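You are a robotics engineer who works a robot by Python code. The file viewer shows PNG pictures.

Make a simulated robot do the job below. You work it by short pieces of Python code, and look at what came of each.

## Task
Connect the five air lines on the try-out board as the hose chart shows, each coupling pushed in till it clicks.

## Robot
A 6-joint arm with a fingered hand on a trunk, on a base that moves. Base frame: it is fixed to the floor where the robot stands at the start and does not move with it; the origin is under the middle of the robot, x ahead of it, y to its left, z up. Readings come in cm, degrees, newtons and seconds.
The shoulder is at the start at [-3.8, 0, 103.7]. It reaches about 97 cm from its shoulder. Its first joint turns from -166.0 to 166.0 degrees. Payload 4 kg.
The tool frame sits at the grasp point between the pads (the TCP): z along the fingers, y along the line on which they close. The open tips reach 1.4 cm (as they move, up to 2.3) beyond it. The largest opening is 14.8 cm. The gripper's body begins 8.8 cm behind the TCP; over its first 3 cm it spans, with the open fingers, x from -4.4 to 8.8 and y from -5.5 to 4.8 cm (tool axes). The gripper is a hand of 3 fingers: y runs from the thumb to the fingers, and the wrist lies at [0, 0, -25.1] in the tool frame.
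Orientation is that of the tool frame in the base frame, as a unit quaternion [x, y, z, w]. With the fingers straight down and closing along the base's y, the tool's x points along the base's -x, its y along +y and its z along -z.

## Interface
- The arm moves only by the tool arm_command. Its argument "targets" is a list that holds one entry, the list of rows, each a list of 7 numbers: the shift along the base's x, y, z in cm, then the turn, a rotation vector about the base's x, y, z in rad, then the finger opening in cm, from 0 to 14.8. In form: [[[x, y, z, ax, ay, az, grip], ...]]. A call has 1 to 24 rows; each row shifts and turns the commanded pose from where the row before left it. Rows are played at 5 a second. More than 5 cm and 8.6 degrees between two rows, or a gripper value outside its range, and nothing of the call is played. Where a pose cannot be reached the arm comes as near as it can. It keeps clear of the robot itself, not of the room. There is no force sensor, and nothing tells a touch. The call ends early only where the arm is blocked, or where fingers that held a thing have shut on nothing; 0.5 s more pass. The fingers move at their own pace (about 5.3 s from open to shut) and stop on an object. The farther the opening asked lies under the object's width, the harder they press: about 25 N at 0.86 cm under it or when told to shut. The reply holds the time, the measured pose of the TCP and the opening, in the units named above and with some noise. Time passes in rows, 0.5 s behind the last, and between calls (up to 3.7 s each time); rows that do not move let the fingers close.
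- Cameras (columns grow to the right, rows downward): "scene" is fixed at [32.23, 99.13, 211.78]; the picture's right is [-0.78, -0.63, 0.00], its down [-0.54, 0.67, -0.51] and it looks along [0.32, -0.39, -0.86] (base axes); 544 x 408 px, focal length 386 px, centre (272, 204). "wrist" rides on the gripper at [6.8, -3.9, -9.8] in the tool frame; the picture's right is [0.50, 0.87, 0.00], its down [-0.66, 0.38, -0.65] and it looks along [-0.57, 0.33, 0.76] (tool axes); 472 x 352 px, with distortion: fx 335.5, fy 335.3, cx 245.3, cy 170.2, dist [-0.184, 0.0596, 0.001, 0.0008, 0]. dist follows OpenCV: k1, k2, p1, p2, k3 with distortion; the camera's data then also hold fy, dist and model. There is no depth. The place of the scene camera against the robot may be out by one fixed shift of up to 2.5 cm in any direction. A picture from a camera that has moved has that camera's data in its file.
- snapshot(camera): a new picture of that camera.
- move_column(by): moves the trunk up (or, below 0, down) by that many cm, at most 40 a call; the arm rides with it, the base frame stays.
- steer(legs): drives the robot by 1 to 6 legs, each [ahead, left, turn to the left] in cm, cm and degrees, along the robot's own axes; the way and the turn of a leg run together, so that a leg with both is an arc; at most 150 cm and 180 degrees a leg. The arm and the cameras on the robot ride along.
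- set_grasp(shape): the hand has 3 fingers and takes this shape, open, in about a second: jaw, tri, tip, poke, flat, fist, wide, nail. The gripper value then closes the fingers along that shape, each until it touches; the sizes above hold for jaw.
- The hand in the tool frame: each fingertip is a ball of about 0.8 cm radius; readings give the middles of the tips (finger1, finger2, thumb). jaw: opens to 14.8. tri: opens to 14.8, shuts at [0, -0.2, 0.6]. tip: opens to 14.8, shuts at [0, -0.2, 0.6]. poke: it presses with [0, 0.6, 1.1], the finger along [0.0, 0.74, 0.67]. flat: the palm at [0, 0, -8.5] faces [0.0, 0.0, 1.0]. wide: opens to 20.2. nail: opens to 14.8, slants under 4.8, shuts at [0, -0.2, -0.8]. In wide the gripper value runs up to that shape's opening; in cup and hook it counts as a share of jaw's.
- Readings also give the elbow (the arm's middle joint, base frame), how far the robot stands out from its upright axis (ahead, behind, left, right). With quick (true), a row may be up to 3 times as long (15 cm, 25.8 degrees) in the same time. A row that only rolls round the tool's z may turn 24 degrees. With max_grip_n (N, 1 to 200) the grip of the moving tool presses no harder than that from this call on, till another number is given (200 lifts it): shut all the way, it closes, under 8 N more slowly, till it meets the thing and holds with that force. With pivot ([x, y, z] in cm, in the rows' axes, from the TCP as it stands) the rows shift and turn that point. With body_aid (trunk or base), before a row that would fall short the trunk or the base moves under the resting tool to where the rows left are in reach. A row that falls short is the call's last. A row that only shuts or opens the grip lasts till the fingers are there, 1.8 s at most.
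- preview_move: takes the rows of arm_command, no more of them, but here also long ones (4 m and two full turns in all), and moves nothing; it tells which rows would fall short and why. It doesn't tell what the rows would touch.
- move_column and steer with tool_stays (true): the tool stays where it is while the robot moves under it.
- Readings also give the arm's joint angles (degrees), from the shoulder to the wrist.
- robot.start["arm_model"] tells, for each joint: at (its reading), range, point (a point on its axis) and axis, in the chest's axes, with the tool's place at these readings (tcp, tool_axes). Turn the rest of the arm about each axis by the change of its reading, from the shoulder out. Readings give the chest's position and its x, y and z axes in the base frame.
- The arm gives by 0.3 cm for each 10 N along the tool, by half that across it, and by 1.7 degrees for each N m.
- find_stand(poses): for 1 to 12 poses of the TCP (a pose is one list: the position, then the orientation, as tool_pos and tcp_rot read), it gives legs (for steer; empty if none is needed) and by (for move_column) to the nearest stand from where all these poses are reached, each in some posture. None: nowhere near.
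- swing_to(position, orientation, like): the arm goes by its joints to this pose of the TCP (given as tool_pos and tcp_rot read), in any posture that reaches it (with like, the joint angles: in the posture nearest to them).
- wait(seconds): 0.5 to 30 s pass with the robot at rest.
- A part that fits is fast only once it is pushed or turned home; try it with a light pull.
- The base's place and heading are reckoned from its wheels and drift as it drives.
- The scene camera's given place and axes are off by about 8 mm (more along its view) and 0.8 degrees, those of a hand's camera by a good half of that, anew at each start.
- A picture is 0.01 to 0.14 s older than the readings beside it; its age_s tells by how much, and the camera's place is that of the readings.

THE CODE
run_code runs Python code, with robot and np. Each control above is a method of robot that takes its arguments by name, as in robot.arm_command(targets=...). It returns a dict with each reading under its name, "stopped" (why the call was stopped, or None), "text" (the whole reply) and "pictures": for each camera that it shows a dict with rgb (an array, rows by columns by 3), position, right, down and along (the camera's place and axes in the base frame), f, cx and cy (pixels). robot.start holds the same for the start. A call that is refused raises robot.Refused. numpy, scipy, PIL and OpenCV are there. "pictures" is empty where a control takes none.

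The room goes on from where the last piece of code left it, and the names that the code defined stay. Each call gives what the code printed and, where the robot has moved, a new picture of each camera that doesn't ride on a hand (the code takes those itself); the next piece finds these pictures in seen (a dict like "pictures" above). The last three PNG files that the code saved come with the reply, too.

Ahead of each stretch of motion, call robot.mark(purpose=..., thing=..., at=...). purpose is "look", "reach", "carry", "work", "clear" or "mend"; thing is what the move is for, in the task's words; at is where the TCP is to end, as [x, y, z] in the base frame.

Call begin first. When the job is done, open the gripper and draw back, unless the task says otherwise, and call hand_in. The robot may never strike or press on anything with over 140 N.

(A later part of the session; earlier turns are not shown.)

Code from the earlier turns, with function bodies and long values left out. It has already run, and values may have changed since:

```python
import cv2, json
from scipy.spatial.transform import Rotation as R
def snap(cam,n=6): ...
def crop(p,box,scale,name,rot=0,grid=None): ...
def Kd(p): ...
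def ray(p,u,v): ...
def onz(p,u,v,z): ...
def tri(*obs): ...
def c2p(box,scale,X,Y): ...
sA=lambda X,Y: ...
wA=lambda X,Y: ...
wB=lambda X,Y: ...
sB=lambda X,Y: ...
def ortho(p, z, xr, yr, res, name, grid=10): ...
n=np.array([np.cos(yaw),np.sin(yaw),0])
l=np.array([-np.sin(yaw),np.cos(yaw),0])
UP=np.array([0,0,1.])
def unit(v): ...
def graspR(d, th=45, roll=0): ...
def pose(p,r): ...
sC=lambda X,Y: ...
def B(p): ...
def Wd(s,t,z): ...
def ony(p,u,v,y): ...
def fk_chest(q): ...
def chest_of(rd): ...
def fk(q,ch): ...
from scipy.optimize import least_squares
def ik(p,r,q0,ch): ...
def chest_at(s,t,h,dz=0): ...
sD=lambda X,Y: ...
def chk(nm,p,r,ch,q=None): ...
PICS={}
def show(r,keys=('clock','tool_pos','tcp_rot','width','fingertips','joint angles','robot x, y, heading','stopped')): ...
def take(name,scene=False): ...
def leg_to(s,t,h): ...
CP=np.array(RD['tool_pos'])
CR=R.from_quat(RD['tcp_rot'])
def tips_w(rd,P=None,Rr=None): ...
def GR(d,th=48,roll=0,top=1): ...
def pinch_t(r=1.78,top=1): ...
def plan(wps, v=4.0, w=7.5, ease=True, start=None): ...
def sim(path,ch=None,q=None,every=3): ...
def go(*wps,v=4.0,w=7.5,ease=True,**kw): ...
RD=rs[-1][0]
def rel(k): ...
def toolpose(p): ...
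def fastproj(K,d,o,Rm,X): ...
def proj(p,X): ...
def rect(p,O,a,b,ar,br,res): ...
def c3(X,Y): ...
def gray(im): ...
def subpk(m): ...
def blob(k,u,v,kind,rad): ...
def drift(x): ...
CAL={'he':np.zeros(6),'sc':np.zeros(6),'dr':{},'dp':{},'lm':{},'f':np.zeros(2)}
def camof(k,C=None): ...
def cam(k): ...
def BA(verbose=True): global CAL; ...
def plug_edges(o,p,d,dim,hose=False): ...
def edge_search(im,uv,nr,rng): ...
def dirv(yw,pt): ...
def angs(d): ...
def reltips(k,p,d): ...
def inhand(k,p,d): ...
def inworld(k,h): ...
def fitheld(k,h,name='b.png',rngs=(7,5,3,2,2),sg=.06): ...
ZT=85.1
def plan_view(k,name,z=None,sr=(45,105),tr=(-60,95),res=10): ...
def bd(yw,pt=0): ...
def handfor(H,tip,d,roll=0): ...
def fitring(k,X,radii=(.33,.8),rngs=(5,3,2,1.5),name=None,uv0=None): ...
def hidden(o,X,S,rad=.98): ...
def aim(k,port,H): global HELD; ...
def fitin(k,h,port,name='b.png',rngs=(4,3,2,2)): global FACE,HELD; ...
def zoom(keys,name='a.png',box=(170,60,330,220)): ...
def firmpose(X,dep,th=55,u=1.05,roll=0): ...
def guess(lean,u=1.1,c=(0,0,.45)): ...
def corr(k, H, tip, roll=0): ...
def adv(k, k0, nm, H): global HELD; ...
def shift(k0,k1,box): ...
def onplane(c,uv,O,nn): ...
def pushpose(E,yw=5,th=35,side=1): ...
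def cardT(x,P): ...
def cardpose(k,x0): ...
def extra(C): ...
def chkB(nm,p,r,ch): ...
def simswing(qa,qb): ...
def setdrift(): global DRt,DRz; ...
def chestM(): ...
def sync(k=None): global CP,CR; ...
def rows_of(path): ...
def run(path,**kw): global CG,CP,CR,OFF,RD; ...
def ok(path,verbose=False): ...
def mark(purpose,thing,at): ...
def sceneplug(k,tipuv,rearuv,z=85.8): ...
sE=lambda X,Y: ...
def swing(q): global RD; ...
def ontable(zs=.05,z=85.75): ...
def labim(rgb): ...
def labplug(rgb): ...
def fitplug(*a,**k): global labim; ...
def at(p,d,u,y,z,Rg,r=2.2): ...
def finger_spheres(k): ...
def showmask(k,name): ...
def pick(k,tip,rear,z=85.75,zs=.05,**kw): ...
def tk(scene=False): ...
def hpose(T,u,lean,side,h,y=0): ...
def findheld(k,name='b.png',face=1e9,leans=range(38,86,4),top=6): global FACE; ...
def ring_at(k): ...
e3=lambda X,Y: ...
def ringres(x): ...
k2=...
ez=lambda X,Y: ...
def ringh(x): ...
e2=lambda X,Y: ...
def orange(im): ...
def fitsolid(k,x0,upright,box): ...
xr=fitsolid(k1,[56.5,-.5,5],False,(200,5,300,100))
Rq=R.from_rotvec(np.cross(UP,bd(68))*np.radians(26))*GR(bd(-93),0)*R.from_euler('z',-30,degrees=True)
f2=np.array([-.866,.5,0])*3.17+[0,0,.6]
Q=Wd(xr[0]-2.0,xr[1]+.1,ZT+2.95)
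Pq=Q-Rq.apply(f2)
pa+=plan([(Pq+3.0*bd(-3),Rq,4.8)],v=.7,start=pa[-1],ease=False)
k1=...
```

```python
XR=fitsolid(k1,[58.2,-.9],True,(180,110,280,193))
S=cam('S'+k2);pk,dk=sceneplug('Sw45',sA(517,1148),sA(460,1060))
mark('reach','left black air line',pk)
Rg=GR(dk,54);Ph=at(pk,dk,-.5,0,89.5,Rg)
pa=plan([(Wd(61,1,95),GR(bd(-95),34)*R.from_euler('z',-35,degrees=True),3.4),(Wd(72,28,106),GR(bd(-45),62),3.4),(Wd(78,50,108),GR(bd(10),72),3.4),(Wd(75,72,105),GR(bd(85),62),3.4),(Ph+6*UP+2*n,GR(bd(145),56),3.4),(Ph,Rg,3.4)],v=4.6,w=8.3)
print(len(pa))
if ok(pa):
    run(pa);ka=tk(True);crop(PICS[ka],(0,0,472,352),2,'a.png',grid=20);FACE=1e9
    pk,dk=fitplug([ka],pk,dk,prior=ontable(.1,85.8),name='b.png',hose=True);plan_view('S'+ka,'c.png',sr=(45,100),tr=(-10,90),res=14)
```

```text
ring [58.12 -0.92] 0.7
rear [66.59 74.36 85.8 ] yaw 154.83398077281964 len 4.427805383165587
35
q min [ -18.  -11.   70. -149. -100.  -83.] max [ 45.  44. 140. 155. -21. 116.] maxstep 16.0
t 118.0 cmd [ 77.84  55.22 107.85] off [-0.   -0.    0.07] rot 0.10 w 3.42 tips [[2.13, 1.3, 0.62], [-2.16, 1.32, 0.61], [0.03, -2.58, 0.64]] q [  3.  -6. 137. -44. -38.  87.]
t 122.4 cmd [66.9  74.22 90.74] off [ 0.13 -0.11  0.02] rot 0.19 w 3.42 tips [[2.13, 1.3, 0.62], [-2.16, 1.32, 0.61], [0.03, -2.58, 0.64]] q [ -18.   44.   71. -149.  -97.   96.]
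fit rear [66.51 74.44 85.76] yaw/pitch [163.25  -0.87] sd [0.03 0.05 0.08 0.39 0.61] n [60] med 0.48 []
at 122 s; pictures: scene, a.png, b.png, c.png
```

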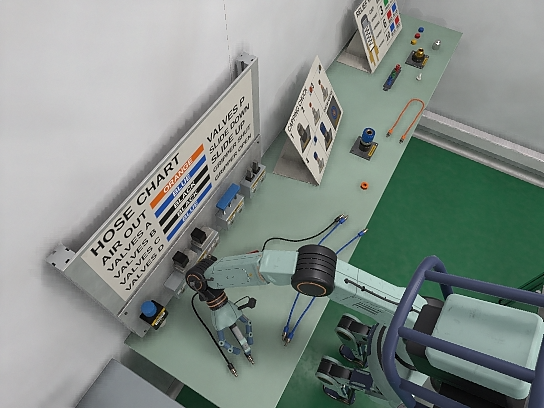

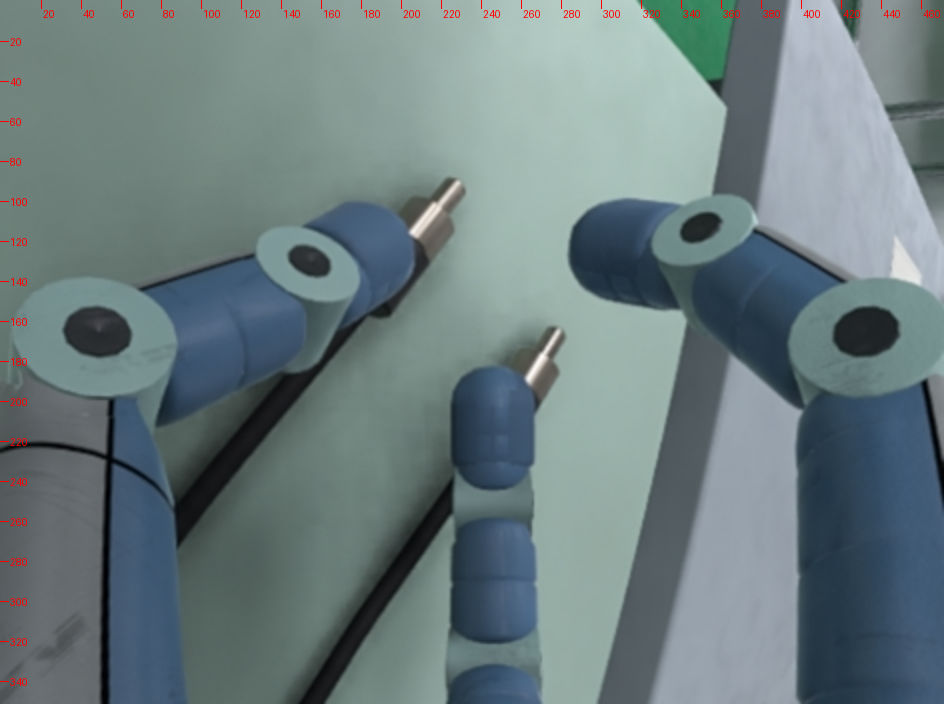

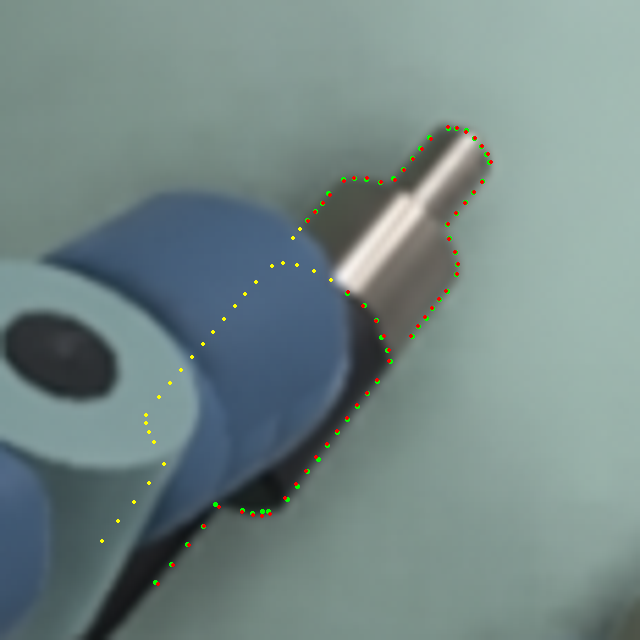

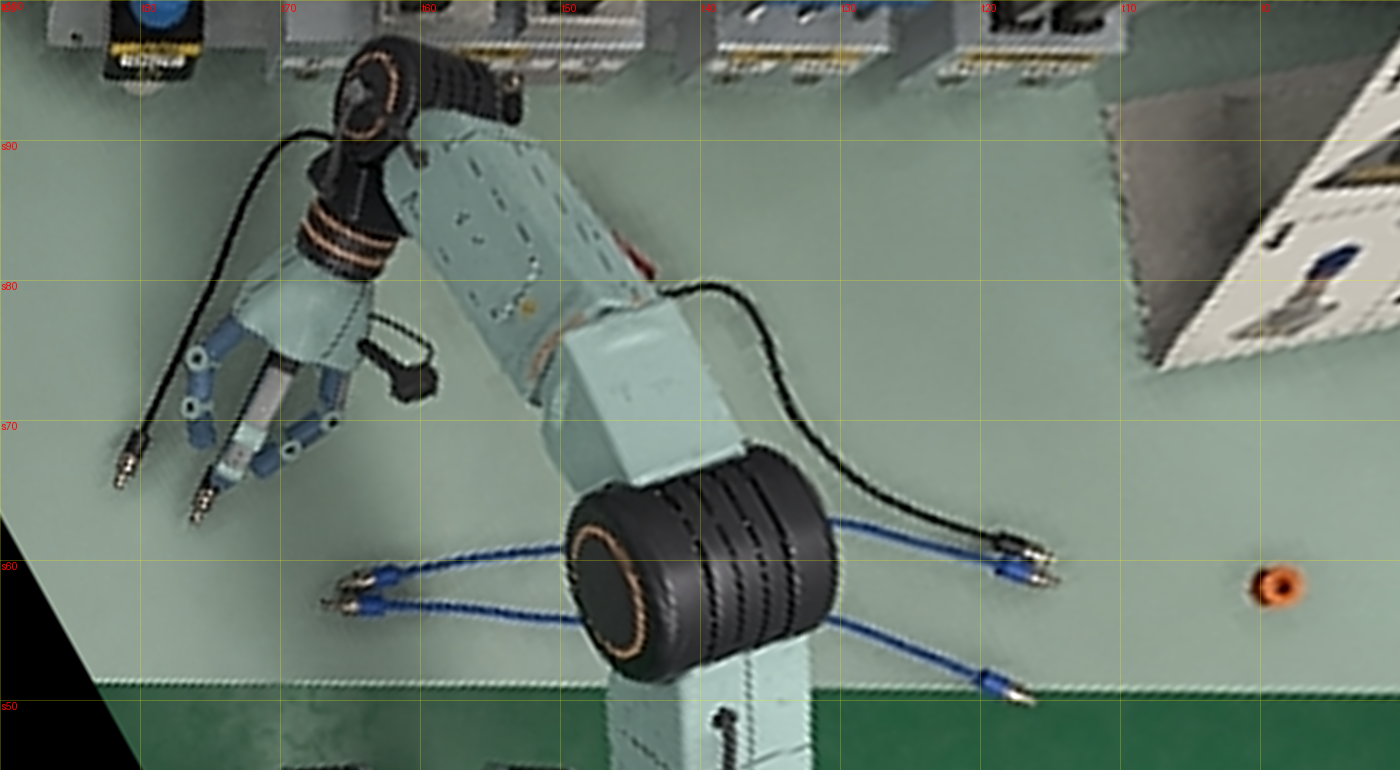

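```python
def flat(d): return unit([d[0],d[1],0])
dk=flat(dk);Rg=GR(dk,53);off=(cam(ka)['P']-CP)*[1,1,0]
pa=plan([(at(pk,dk,.6,0,87.3,Rg,2.0)-off,Rg,2.6),(at(pk,dk,.8,0,86.05,Rg,2.0)-off,Rg,2.6)],v=1.5)
run(pa);kb=tk();pk,dk=fitplug([kb],pk,dk,prior=ontable(.1,85.8),name='b.png',hose=True,rngs=(3,2,2));reltips(kb,pk,dk);dk=flat(dk)
c=cam(kb);m=c['P']+c['Rt'].apply(pinch_t(2.0));e=pk+.85*dk-m;print('to go',e@dk,e@np.cross(UP,dk),e[2])
P1=CP+e*[1,1,0]+UP*(e[2]-.35)
run([(P1+.3*UP,CR,2.6),(P1,CR,2.6)]);kc=tk();p_,d_=fitplug([kc],pk,dk,prior=ontable(.03,pk[2]),name=None,hose=True,rngs=(3,2,2));reltips(kc,p_,d_);zoom([kb,kc],box=(145,70,345,270))
```

```text
t 123.9 cmd [65.55 74.98 87.21] off [-0.02  0.04  0.06] rot 0.23 w 2.61 tips [[1.72, 1.02, 0.5], [-1.83, 1.03, 0.61], [0.03, -2.1, 0.61]] q [ -19.   45.   75. -149.  -91.   94.]
fit rear [66.47 74.3  85.87] yaw/pitch [162.69  -1.14] sd [0.02 0.05 0.06 0.3  0.44] n [66] med 0.47 []
tips rel. plug (along,left,up) [[2.71, -0.21, 2.73], [1.02, -2.02, 0.18], [1.0, 1.62, 0.21]]
to go -0.18722009133168876 0.21351206840909215 -0.21398250331608892
t 124.7 cmd [65.62 74.71 86.65] off [ 0.01 -0.1   0.25] rot 0.26 w 2.65 tips [[1.76, 1.03, 0.45], [-1.66, 1.08, 0.59], [0.0, -1.89, 0.53]] q [ -18.   46.   75. -149.  -91.   94.]
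fit rear [66.51 74.18 85.87] yaw/pitch [162.51  -1.79] sd [0.02 0.02 0.03 0.24 0.32] n [70] med 0.42 []
tips rel. plug (along,left,up) [[2.52, -0.01, 2.44], [0.97, -1.79, -0.04], [0.84, 1.61, -0.05]]
at 125 s; pictures: scene, b.png, a.png
```

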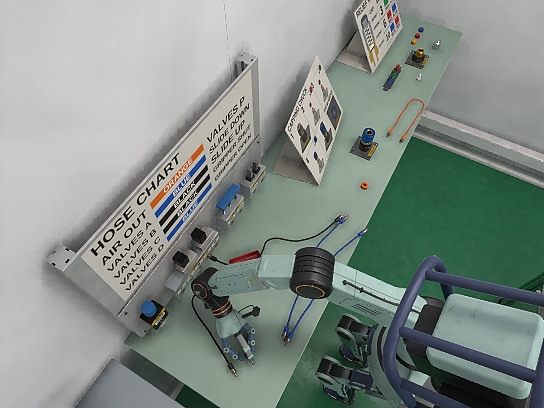

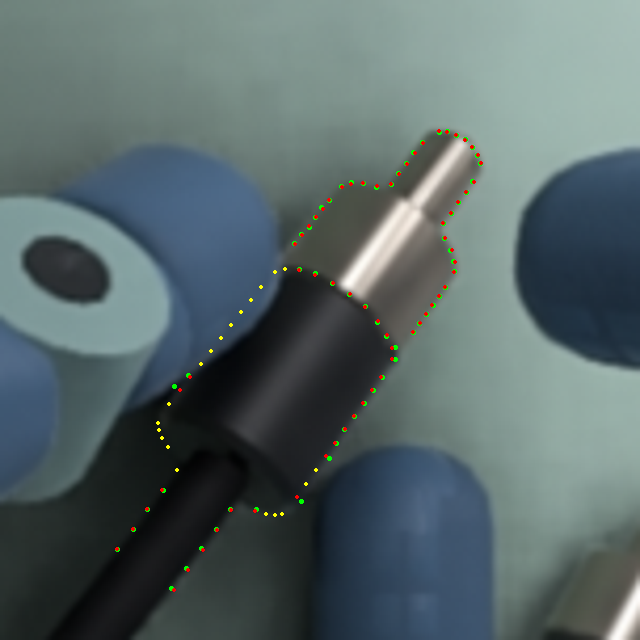

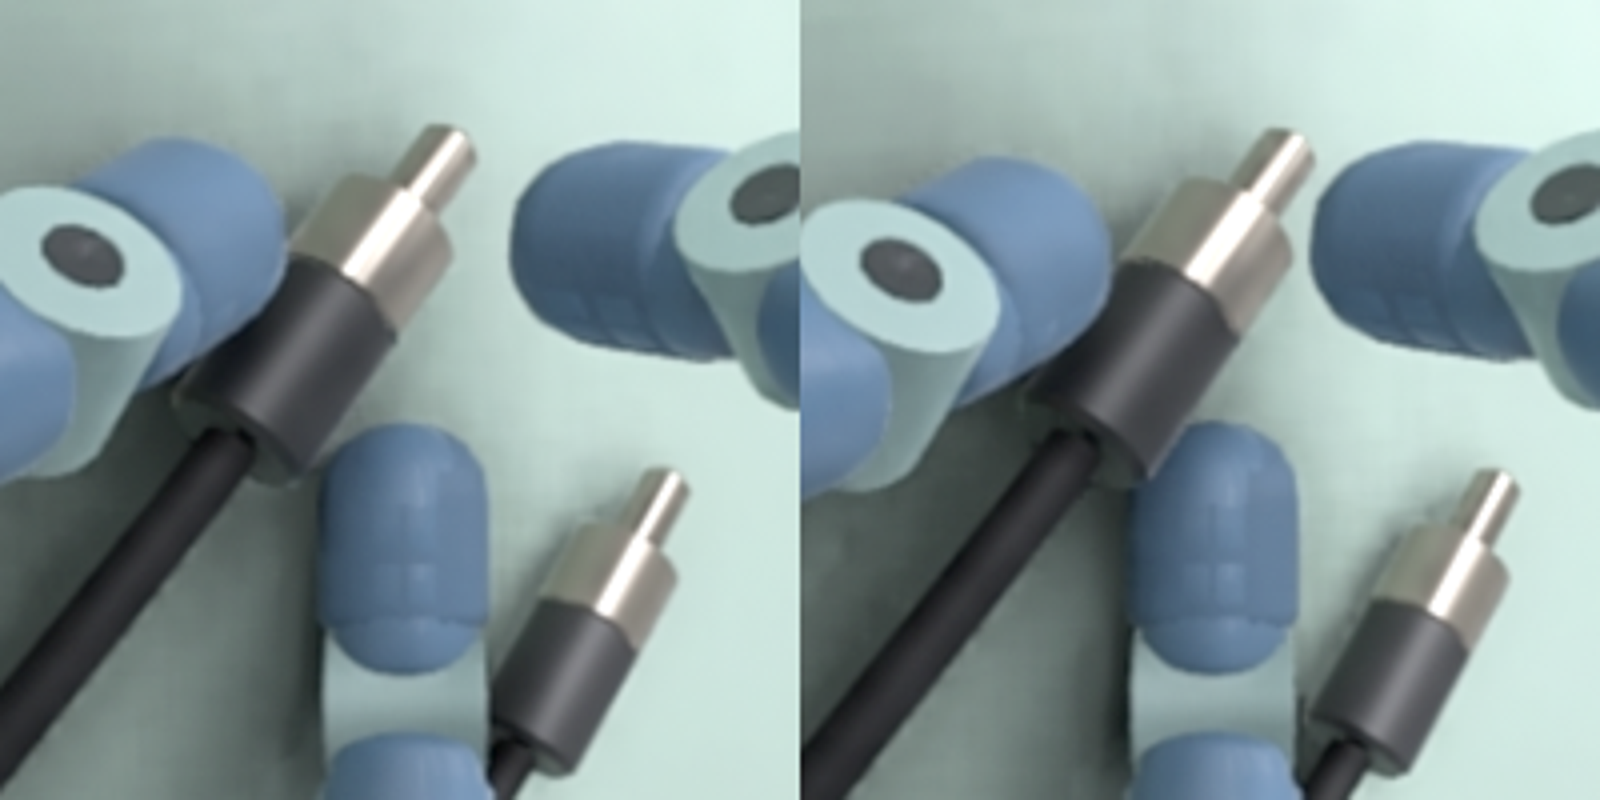

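```python
P1=CP+.08*np.cross(UP,dk)
run([(P1-.2*UP,CR,2.6),(P1-.35*UP,CR,.6),(P1-.45*UP,CR,.6),(P1-.45*UP,CR,.6),(P1-.45*UP,CR,.6)],max_grip_n=14)
k1=tk();H=findheld(k1,name=None)
mark('carry','black air line to SLIDE UP',CAL['lm']['UP']-4*n)
run([(P1+.2*UP,CR,.6),(P1+.9*UP,CR,.6),(P1+1.6*UP,CR,.6)])
k2=tk();H=findheld(k2);zoom([k1,k2])
```

```text
t 126.0 cmd [65.58 74.64 86.2 ] off [ 0.06 -0.32  0.44] rot 0.39 w 1.6 tips [[0.77, 0.45, 0.33], [-0.93, 1.0, 0.5], [-0.02, -1.32, 0.41]] q [ -18.   46.   75. -149.  -91.   93.]
search [ 0.78 52.09  5.23 -0.38 -0.06] 0.7108765384771288
fit rear [66.42 74.12 85.76] yaw/pitch [167.46  -1.91] sd [0.02 0.05 0.06 0.45 0.5 ] n [40] med 0.39 []
tips rel. plug (along,left,up) [[1.54, 0.01, 1.41], [0.91, -1.28, 0.33], [0.79, 1.2, 0.08]]
in hand [-1.05 -0.47 -0.12] [0.53 0.23 0.82] tip [1.16 0.48 3.31] lean 55.0 side 3.9
t 127.1 cmd [65.58 74.64 88.25] off [ 0.05 -0.05 -0.02] rot 0.25 w 1.39 tips [[0.73, 0.44, 0.33], [-0.89, 0.5, 0.44], [-0.07, -1.27, 0.49]] q [ -18.   44.   76. -149.  -92.   94.]
search [ 0.49 76.71  4.08 -0.38  0.05] 0.461285082893301
fit rear [66.14 74.35 87.19] yaw/pitch [168.91 -22.79] sd [0.03 0.06 0.07 0.55 0.42] n [36] med 0.45 []
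tips rel. plug (along,left,up) [[0.66, -0.15, 1.91], [0.36, -0.94, 0.53], [0.54, 1.0, 0.41]]
in hand [-1.01 -0.59  0.15] [0.25 0.04 0.97] tip [ 0.05 -0.41  4.2 ] lean 75.1 side 5.1
at 127 s; pictures: scene, b.png, a.png
```

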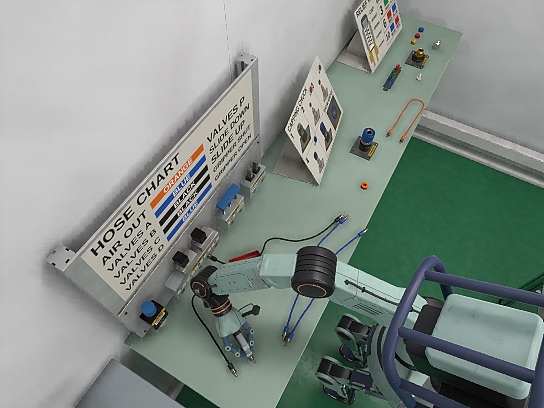

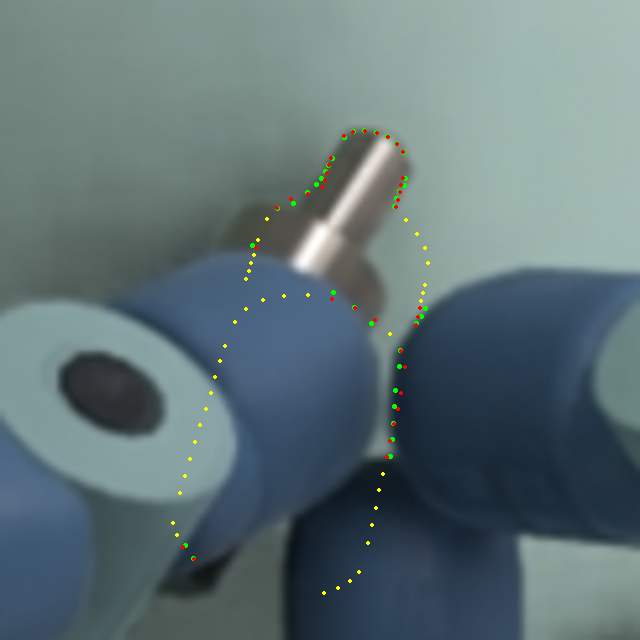

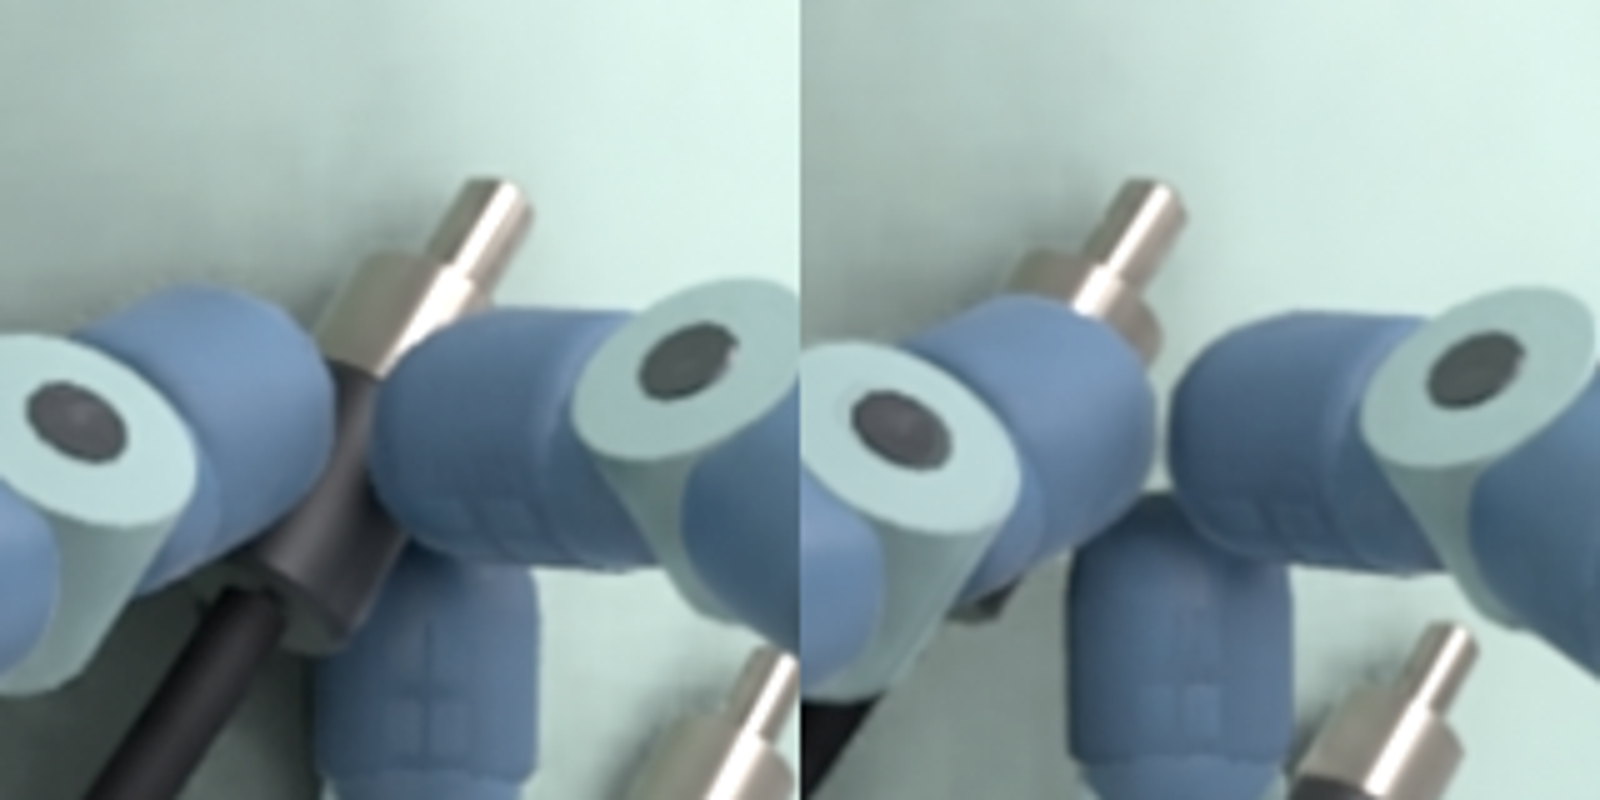

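```python
mark('mend','left black air line',pk);FACE=1e9
run([(CP,CR,2.8),(CP-.5*UP,CR,2.8)],max_grip_n=5)
ka=tk();pk,dk=fitplug([ka],*inworld(k1,findheld(k1,name=None)),prior=ontable(.05,85.8),name='c.png',hose=True);reltips(ka,pk,dk)
def pickup(ka,pk,dk,lean=53,u=.8,press=.3):
    global FACE
    FACE=1e9;dk=flat(dk);Rg=GR(dk,lean);off=(cam(ka)['P']-CP)*[1,1,0];z=pk[2]
    w=[(at(pk,dk,u-.1,0,z+.3,Rg,2.05)-off,Rg,2.7)]
    if CP[2]>89: w=[(at(pk,dk,u-.3,0,z+1.6,Rg,2.05)-off,Rg,2.7)]+w
    pa=plan(w,v=1.5,w=5);assert ok(pa);run(pa)
    kb=tk();pk,dk=fitplug([kb],pk,dk,prior=ontable(.06,z),name=None,hose=True,rngs=(4,3,2,2));reltips(kb,pk,dk);dk=flat(dk)
    c=cam(kb);e=pk+u*dk-c['P']-c['Rt'].apply(pinch_t(2.05));print('to go',e@dk,e@np.cross(UP,dk),e[2]);assert np.linalg.norm(e)<.9
    P1=CP+e
    run([(P1+.2*UP,CR,2.7),(P1-.05*UP,CR,1.3),(P1-press*UP,CR,1.3)]+[(P1-press*UP,CR,1.3)]*2,max_grip_n=5)
    run([(P1+.4*UP,CR,1.3),(P1+1.1*UP,CR,1.3),(P1+2*UP,CR,1.3)])
    k=tk();H=findheld(k);zoom([kb,k]);return k,H
k2,H=pickup(ka,pk,dk)
```

```text
t 128.7 cmd [65.58 74.64 87.75] off [ 0.06  0.01 -0.05] rot 0.23 w 2.72 tips [[1.84, 1.09, 0.59], [-1.9, 1.12, 0.6], [-0.06, -2.17, 0.68]] q [ -18.   45.   75. -149.  -92.   94.]
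search [ 0.78 52.09  5.23 -0.38 -0.06] 0.7108765384771288
fit rear [66.42 74.12 85.76] yaw/pitch [167.46  -1.91] sd [0.02 0.05 0.06 0.45 0.5 ] n [40] med 0.39 []
tips rel. plug (along,left,up) [[1.54, 0.01, 1.41], [0.91, -1.28, 0.33], [0.79, 1.2, 0.08]]
in hand [-1.05 -0.47 -0.12] [0.53 0.23 0.82] tip [1.16 0.48 3.31] lean 55.0 side 3.9
fit rear [66.44 74.19 85.79] yaw/pitch [167.7   -1.45] sd [0.02 0.03 0.04 0.28 0.39] n [68] med 0.49 []
tips rel. plug (along,left,up) [[2.57, -0.27, 3.33], [0.57, -2.03, 0.7], [0.88, 1.73, 0.61]]
q min [ -19.   45.   72. -151.  -94.   92.] max [ -18.   47.   75. -149.  -92.   94.] maxstep 3.0
t 129.3 cmd [65.59 74.5  87.27] off [ 0.03 -0.09  0.03] rot 0.22 w 2.69 tips [[1.84, 1.09, 0.59], [-1.83, 1.06, 0.64], [-0.06, -2.17, 0.68]] q [ -19.   46.   72. -151.  -94.   92.]
fit rear [66.44 74.1  85.84] yaw/pitch [168.04  -0.97] sd [0.03 0.05 0.06 0.32 0.45] n [66] med 0.5 []
tips rel. plug (along,left,up) [[2.57, -0.04, 2.88], [0.72, -1.85, 0.27], [0.72, 1.83, 0.17]]
to go 0.08126296398892786 0.017623495394474473 -0.3021904712466117
t 130.7 cmd [65.51 74.51 86.67] off [ 0.03 -0.08  0.08] rot 0.20 w 1.77 tips [[1.02, 0.61, 0.32], [-1.17, 0.89, 0.45], [0.02, -1.5, 0.51]] q [ -19.   47.   72. -151.  -94.   92.]
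t 131.7 cmd [65.51 74.51 88.97] off [-0.01 -0.04 -0.07] rot 0.20 w 1.71 tips [[1.08, 0.6, 0.35], [-1.31, 0.84, 0.57], [0.01, -1.63, 0.64]] q [ -19.   45.   73. -151.  -95.   93.]
search [ 1.02 50.79  0.33 -0.18  0.06] 0.9762573120848442
fit rear [66.36 74.06 87.81] yaw/pitch [167.89   0.68] sd [0.02 0.04 0.05 0.39 0.46] n [49] med 0.45 []
tips rel. plug (along,left,up) [[2.01, -0.04, 1.85], [0.99, -1.45, 0.18], [0.99, 1.35, 0.05]]
in hand [-1.23 -0.78 -0.11] [0.53 0.3  0.79] tip [1.   0.49 3.21] lean 52.3 side 0.1
at 132 s; pictures: scene, c.png, b.png, a.png
```

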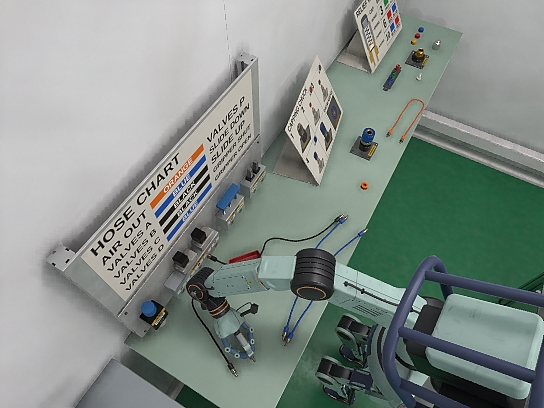

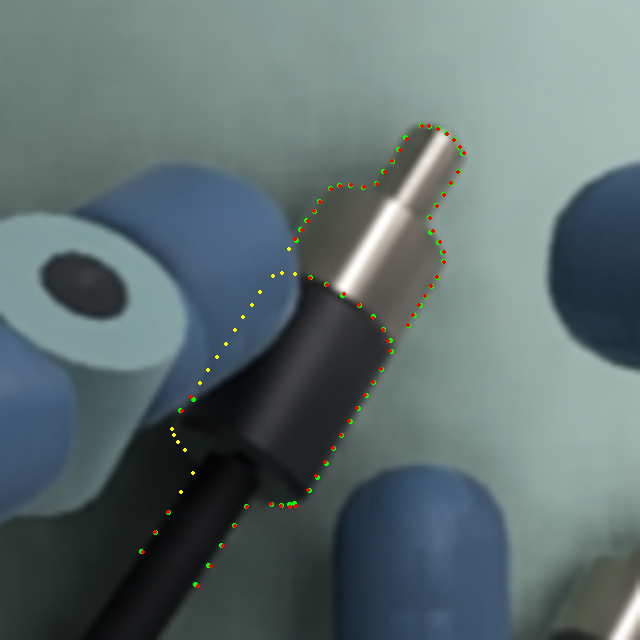

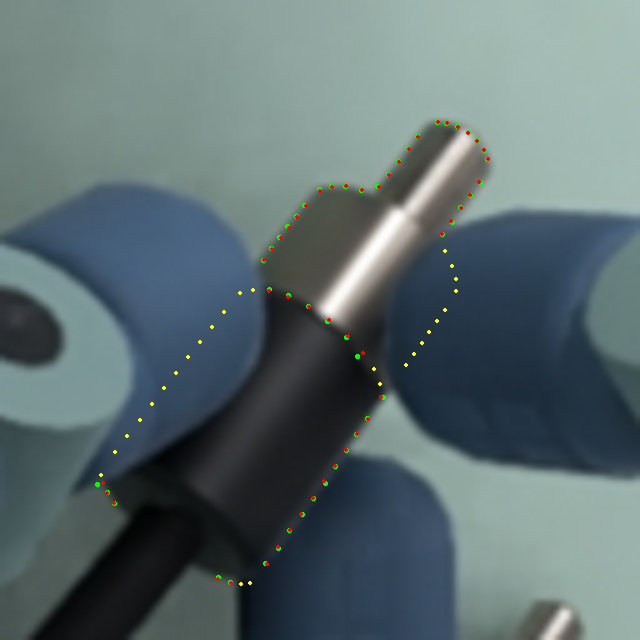

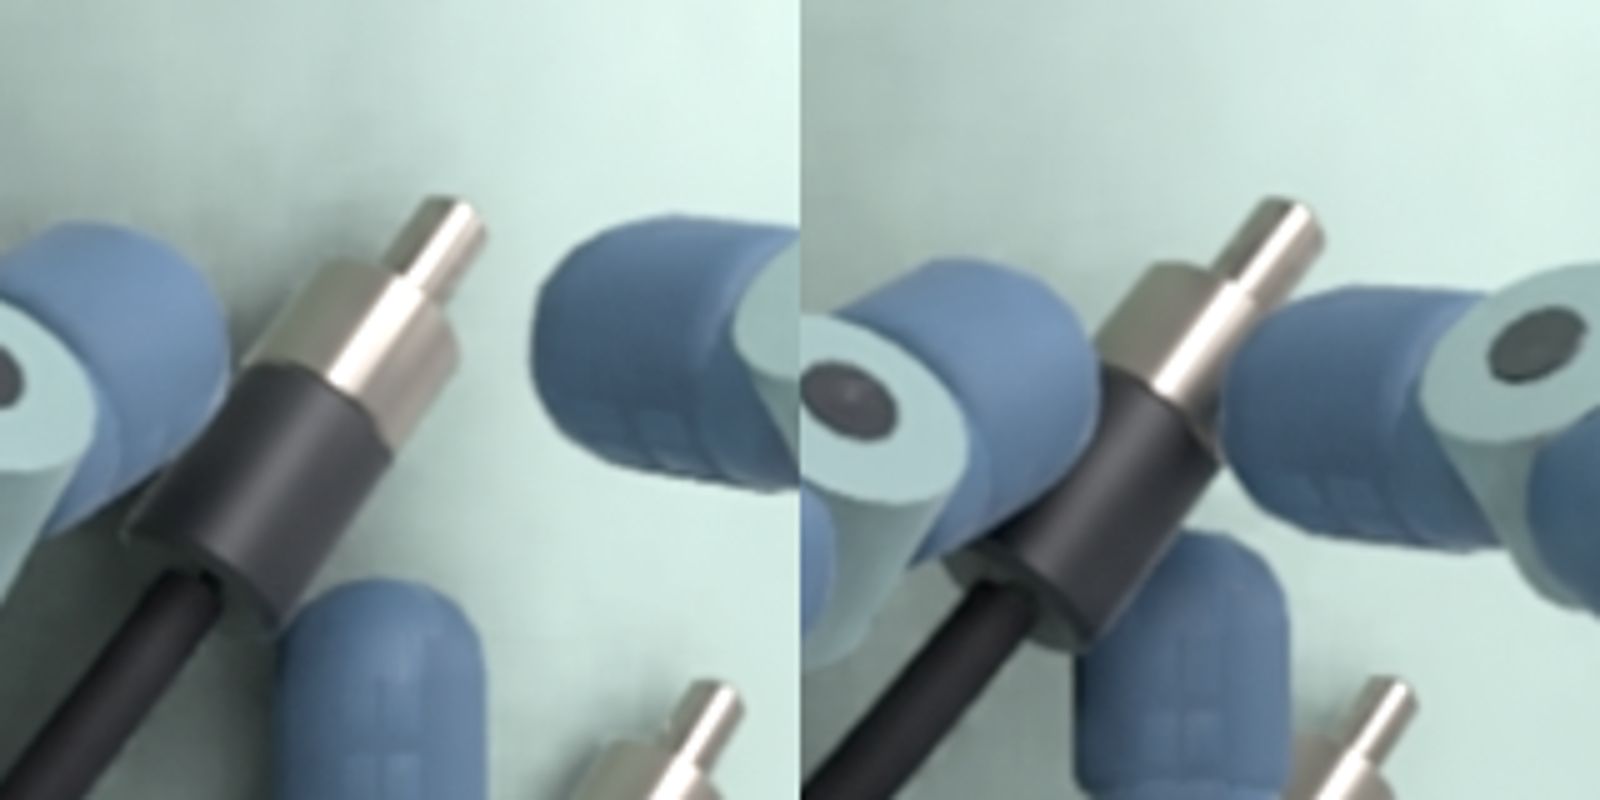

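```python
mark('carry','black air line to VALVES B',CAL['lm']['B']-4*n)
pa=plan([(Wd(66,75,100),GR(bd(150,20),52),None),(Wd(66,77,118),GR(bd(125,45),52),None),(Wd(60,78,135),GR(bd(108,55),52),None),(Wd(48,78,140),GR(bd(100,58),52),None)],v=3.3)
if ok(pa):
    run(pa);ka=tk(True);H=findheld(ka);crop(PICS[ka],(0,0,472,352),2,'a.png',grid=20)
```

```text
q min [ -21.  -24.   68. -151. -114.   93.] max [-11.  45. 126. -71. -87. 126.] maxstep 6.0
2 tcp [66. 75. 96.] q [ -16.   44.   69. -140. -108.   99.] wr [ 86.  64. 107.] el [ 57.  55. 122.]  
4 tcp [ 66.  75. 103.] q [ -14.   41.   71. -129. -114.  104.] wr [ 86.  62. 109.] el [ 56.  53. 124.] LIMIT [5] 
5 tcp [ 66.  76. 106.] q [ -13.   38.   74. -123. -114.  107.] wr [ 85.  60. 110.] el [ 55.  53. 126.] LIMIT [5] 
6 tcp [ 66.  76. 109.] q [ -12.   35.   77. -117. -114.  109.] wr [ 84.  59. 112.] el [ 54.  52. 127.] LIMIT [5] 
7 tcp [ 66.  76. 113.] q [ -12.   32.   81. -110. -114.  111.] wr [ 83.  58. 113.] el [ 53.  51. 129.] LIMIT [5] 
8 tcp [ 66.  77. 116.] q [ -11.   29.   85. -104. -114.  114.] wr [ 81.  57. 114.] el [ 51.  51. 130.] LIMIT [5] 
11 tcp [ 65.  78. 126.] q [ -11.   17.   93.  -91. -109.  121.] wr [ 76.  56. 121.] el [ 45.  49. 135.]  
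14 tcp [ 60.  78. 134.] q [ -13.    2.  105.  -80. -102.  125.] wr [ 68.  55. 127.] el [ 37.  48. 139.]  
17 tcp [ 52.  78. 139.] q [-17. -16. 120. -73. -92. 126.] wr [ 57.  55. 131.] el [ 25.  45. 141.]  
19 tcp [ 48.  78. 140.] q [-21. -24. 126. -71. -87. 125.] wr [ 52.  55. 131.] el [ 21.  43. 141.]
at 132 s; pictures: scene
```

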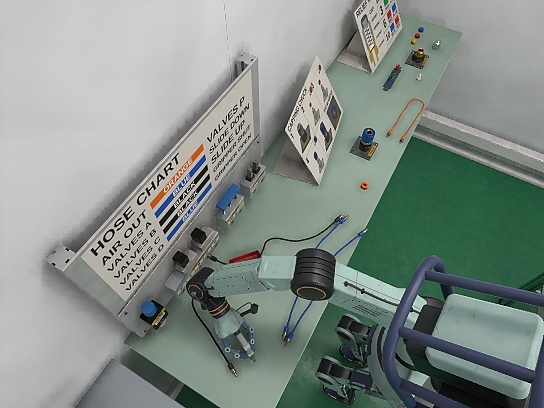

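```python
pa=plan([(Wd(64.5,75.5,100),GR(bd(146,16),52),None),(Wd(64,77,118),GR(bd(118,42),52),None),(Wd(59,78,135),GR(bd(104,55),52),None),(Wd(48,78,140),GR(bd(98,58),52),None)],v=3.3)
if ok(pa):
    run(pa);ka=tk(True);H=findheld(ka);crop(PICS[ka],(0,0,472,352),2,'a.png',grid=20);crop(PICS['S'+ka],(200,220,400,408),5,'c.png',grid=10)
```

```text
q min [ -21.  -25.   73. -151. -107.   93.] max [-10.  45. 127. -70. -85. 125.] maxstep 6.0
t 136.2 cmd [ 48.  78. 140.] off [-0.2  -0.04 -0.04] rot 0.47 w 1.64 tips [[0.97, 0.56, 0.32], [-1.24, 0.9, 0.57], [0.01, -1.63, 0.64]] q [-21. -25. 127. -70. -85. 125.]
search [ 1.02 39.   -0.74 -0.27  0.02] 1.003932154859972
fit rear [ 47.7   78.64 138.48] yaw/pitch [107.69  69.95] sd [0.02 0.05 0.01 1.15 0.54] n [49] med 0.75 []
tips rel. plug (along,left,up) [[2.24, -0.01, 1.63], [1.06, -1.41, 0.32], [0.98, 1.41, 0.15]]
in hand [-1.42 -0.83  0.13] [0.66 0.38 0.64] tip [1.36 0.76 2.82] lean 40.0 side 0.2
at 138 s; pictures: scene, b.png, a.png, c.png
```

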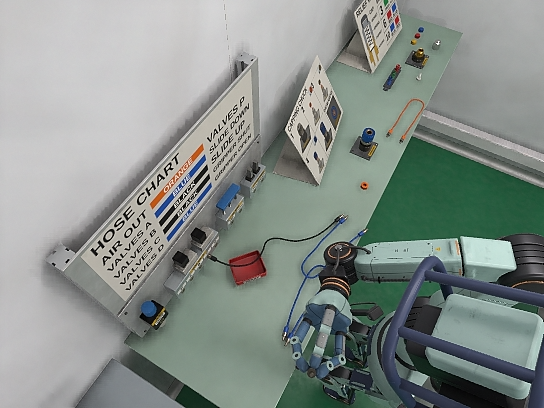

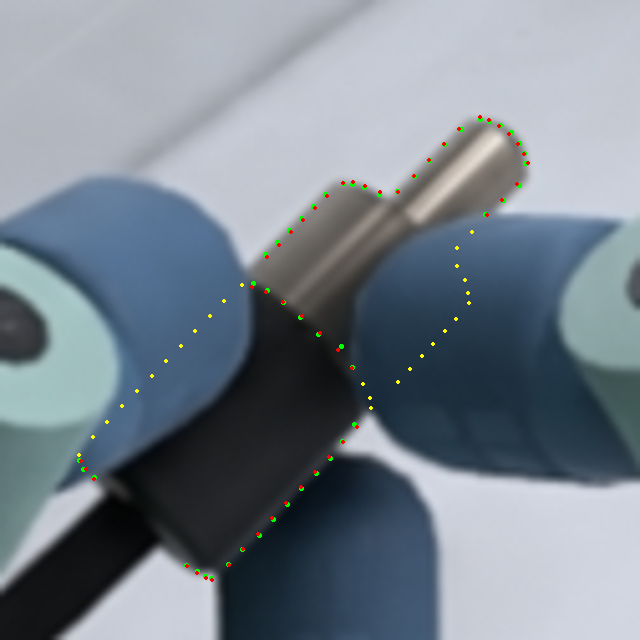

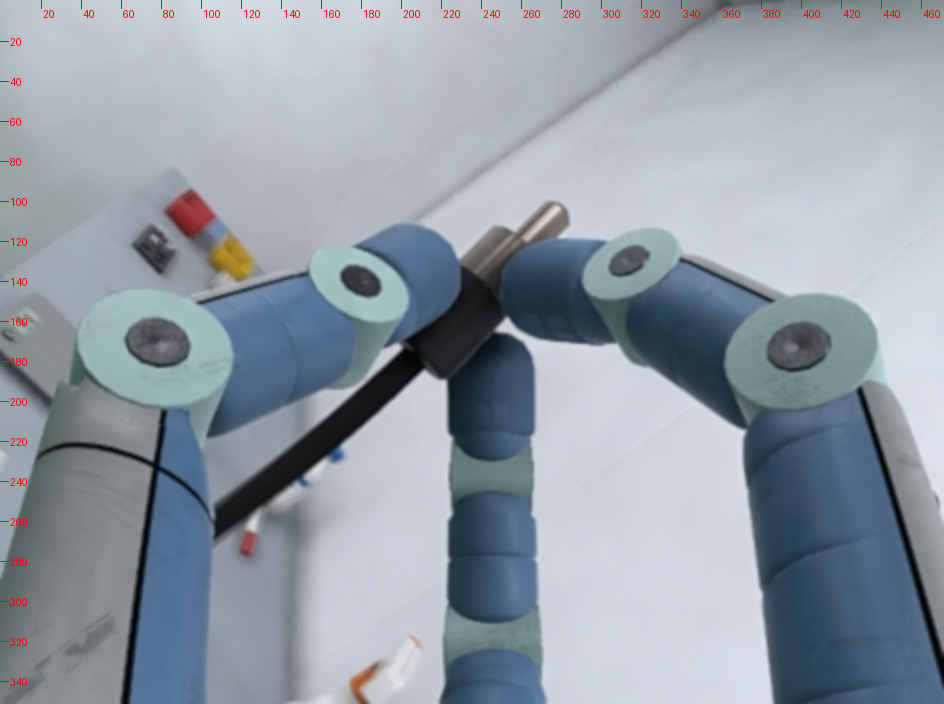

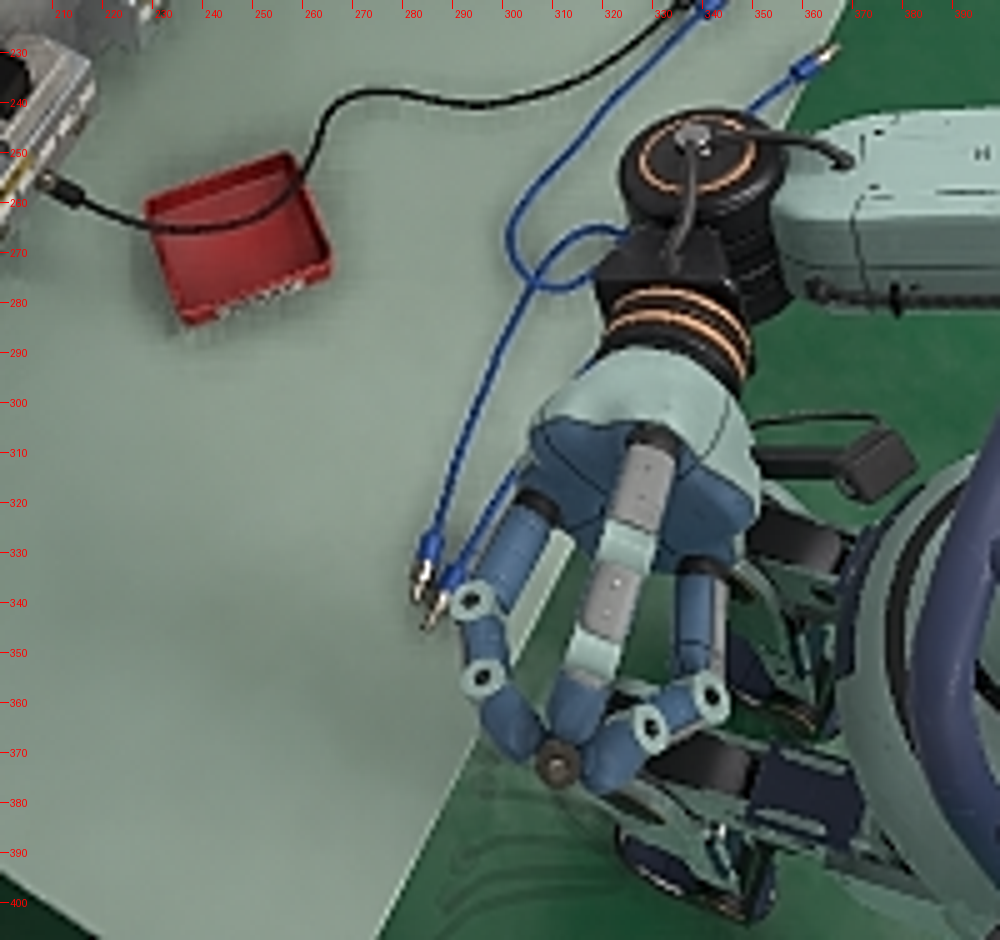

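```python
import inspect
k=tk(True);print(k)
from PIL import Image
Image.fromarray(cam('S'+k)['rgb']).resize((1088,816),Image.BICUBIC).save('s.png')
Image.fromarray(cam(k)['rgb']).resize((944,704),Image.BICUBIC).save('w.png')
print(RD['text'])
```

```text
w61
clock: 136.2
tool_pos: [34.38, 84.65, 139.97]
tcp_rot: [0.209, 0.535, 0.637, -0.515]
width: 1.64
shape: jaw
fingertips: [[0.97, 0.56, 0.32], [-1.24, 0.9, 0.57], [0.01, -1.63, 0.64]]
joint angles: [-21.0, -25.2, 0.0, 127.1, -70.4, -85.3, 125.1]
elbow: [12.83, 44.83, 140.89]
joints allow a turn about the tool's z of: [40.0, -290.0]
trunk travel left (down, up): [-18.8, 12.9]
robot x, y, heading: [20.85, 50.36, 9.5]
stands out: [28.1, 31.1, 34.0, 26.0]
chest position: [14.16, 49.6, 104.18]
chest axes: [[0.9699, 0.1603, -0.1833], [-0.163, 0.9866, 0.0], [0.1809, 0.0299, 0.9831]]
at 143 s; pictures: s.png, w.png
```

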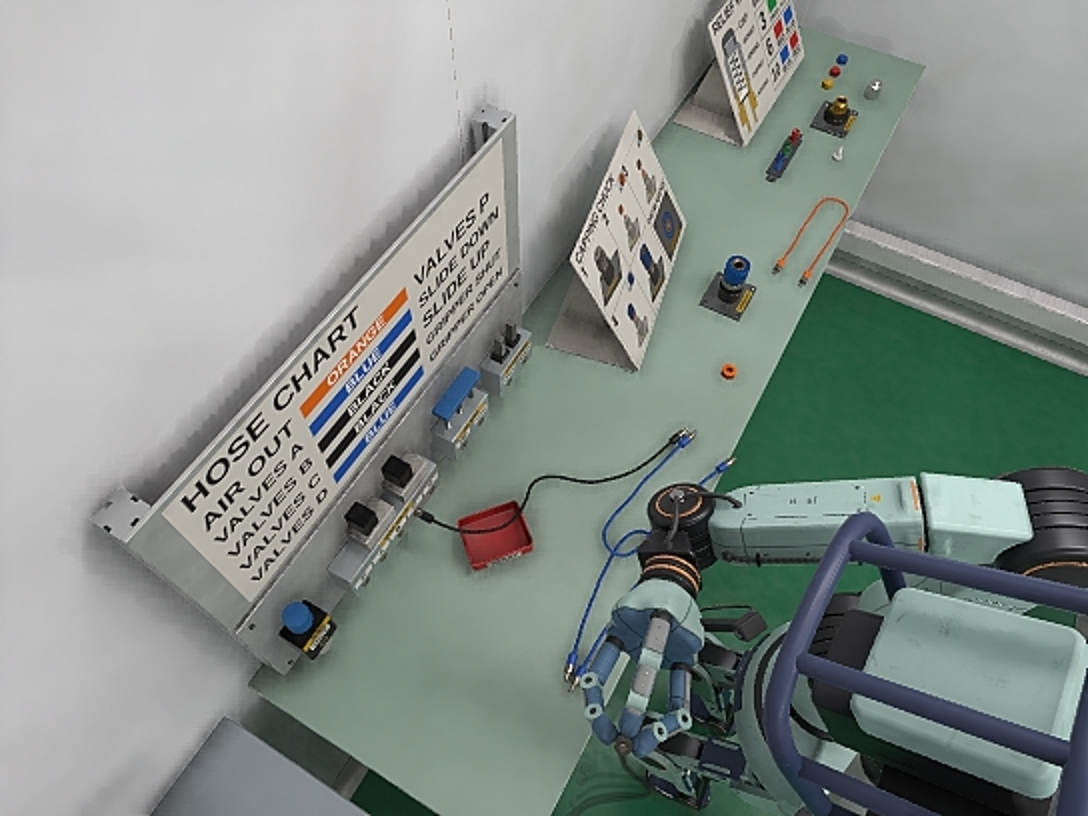

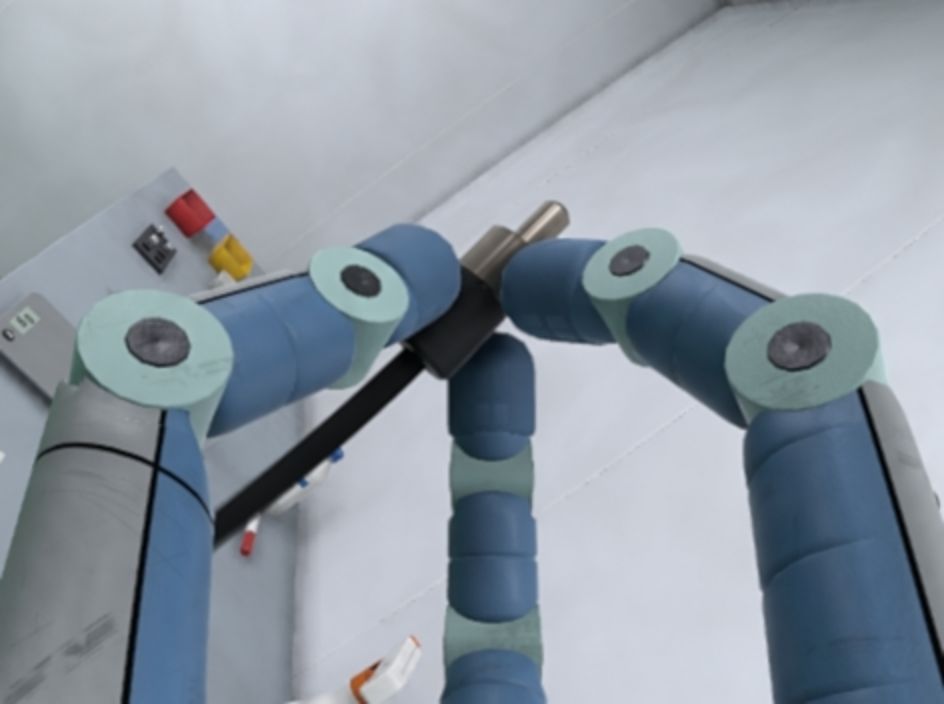

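```python
c=cam('Sw61');im=np.clip((c['rgb']/255.)**.6*280,0,255).astype(np.uint8)
crop(im,(270,290,390,408),8,'a.png',grid=10)
p,d=inworld('w61',H);print(B(p),B(d))
for s,t,z in [(48,78,140),(48,74,130),(48,72,110),(48,72,90),(48,66,90),(48,78,90),(48,84,90),(44,78,90)]: print((s,t,z),proj(c,Wd(s,t,z)))
```

```text
[ 47.71  78.62 138.49] [-0.05  0.34  0.94]
(48, 78, 140) [311.68 362.9 ]
(48, 74, 130) [315.73 352.81]
(48, 72, 110) [310.65 361.37]
(48, 72, 90) [304.1  373.69]
(48, 66, 90) [313.24 354.47]
(48, 78, 90) [294.49 393.9 ]
(48, 84, 90) [284.38 415.16]
(44, 78, 90) [307.28 401.69]
at 143 s; pictures: a.png
```

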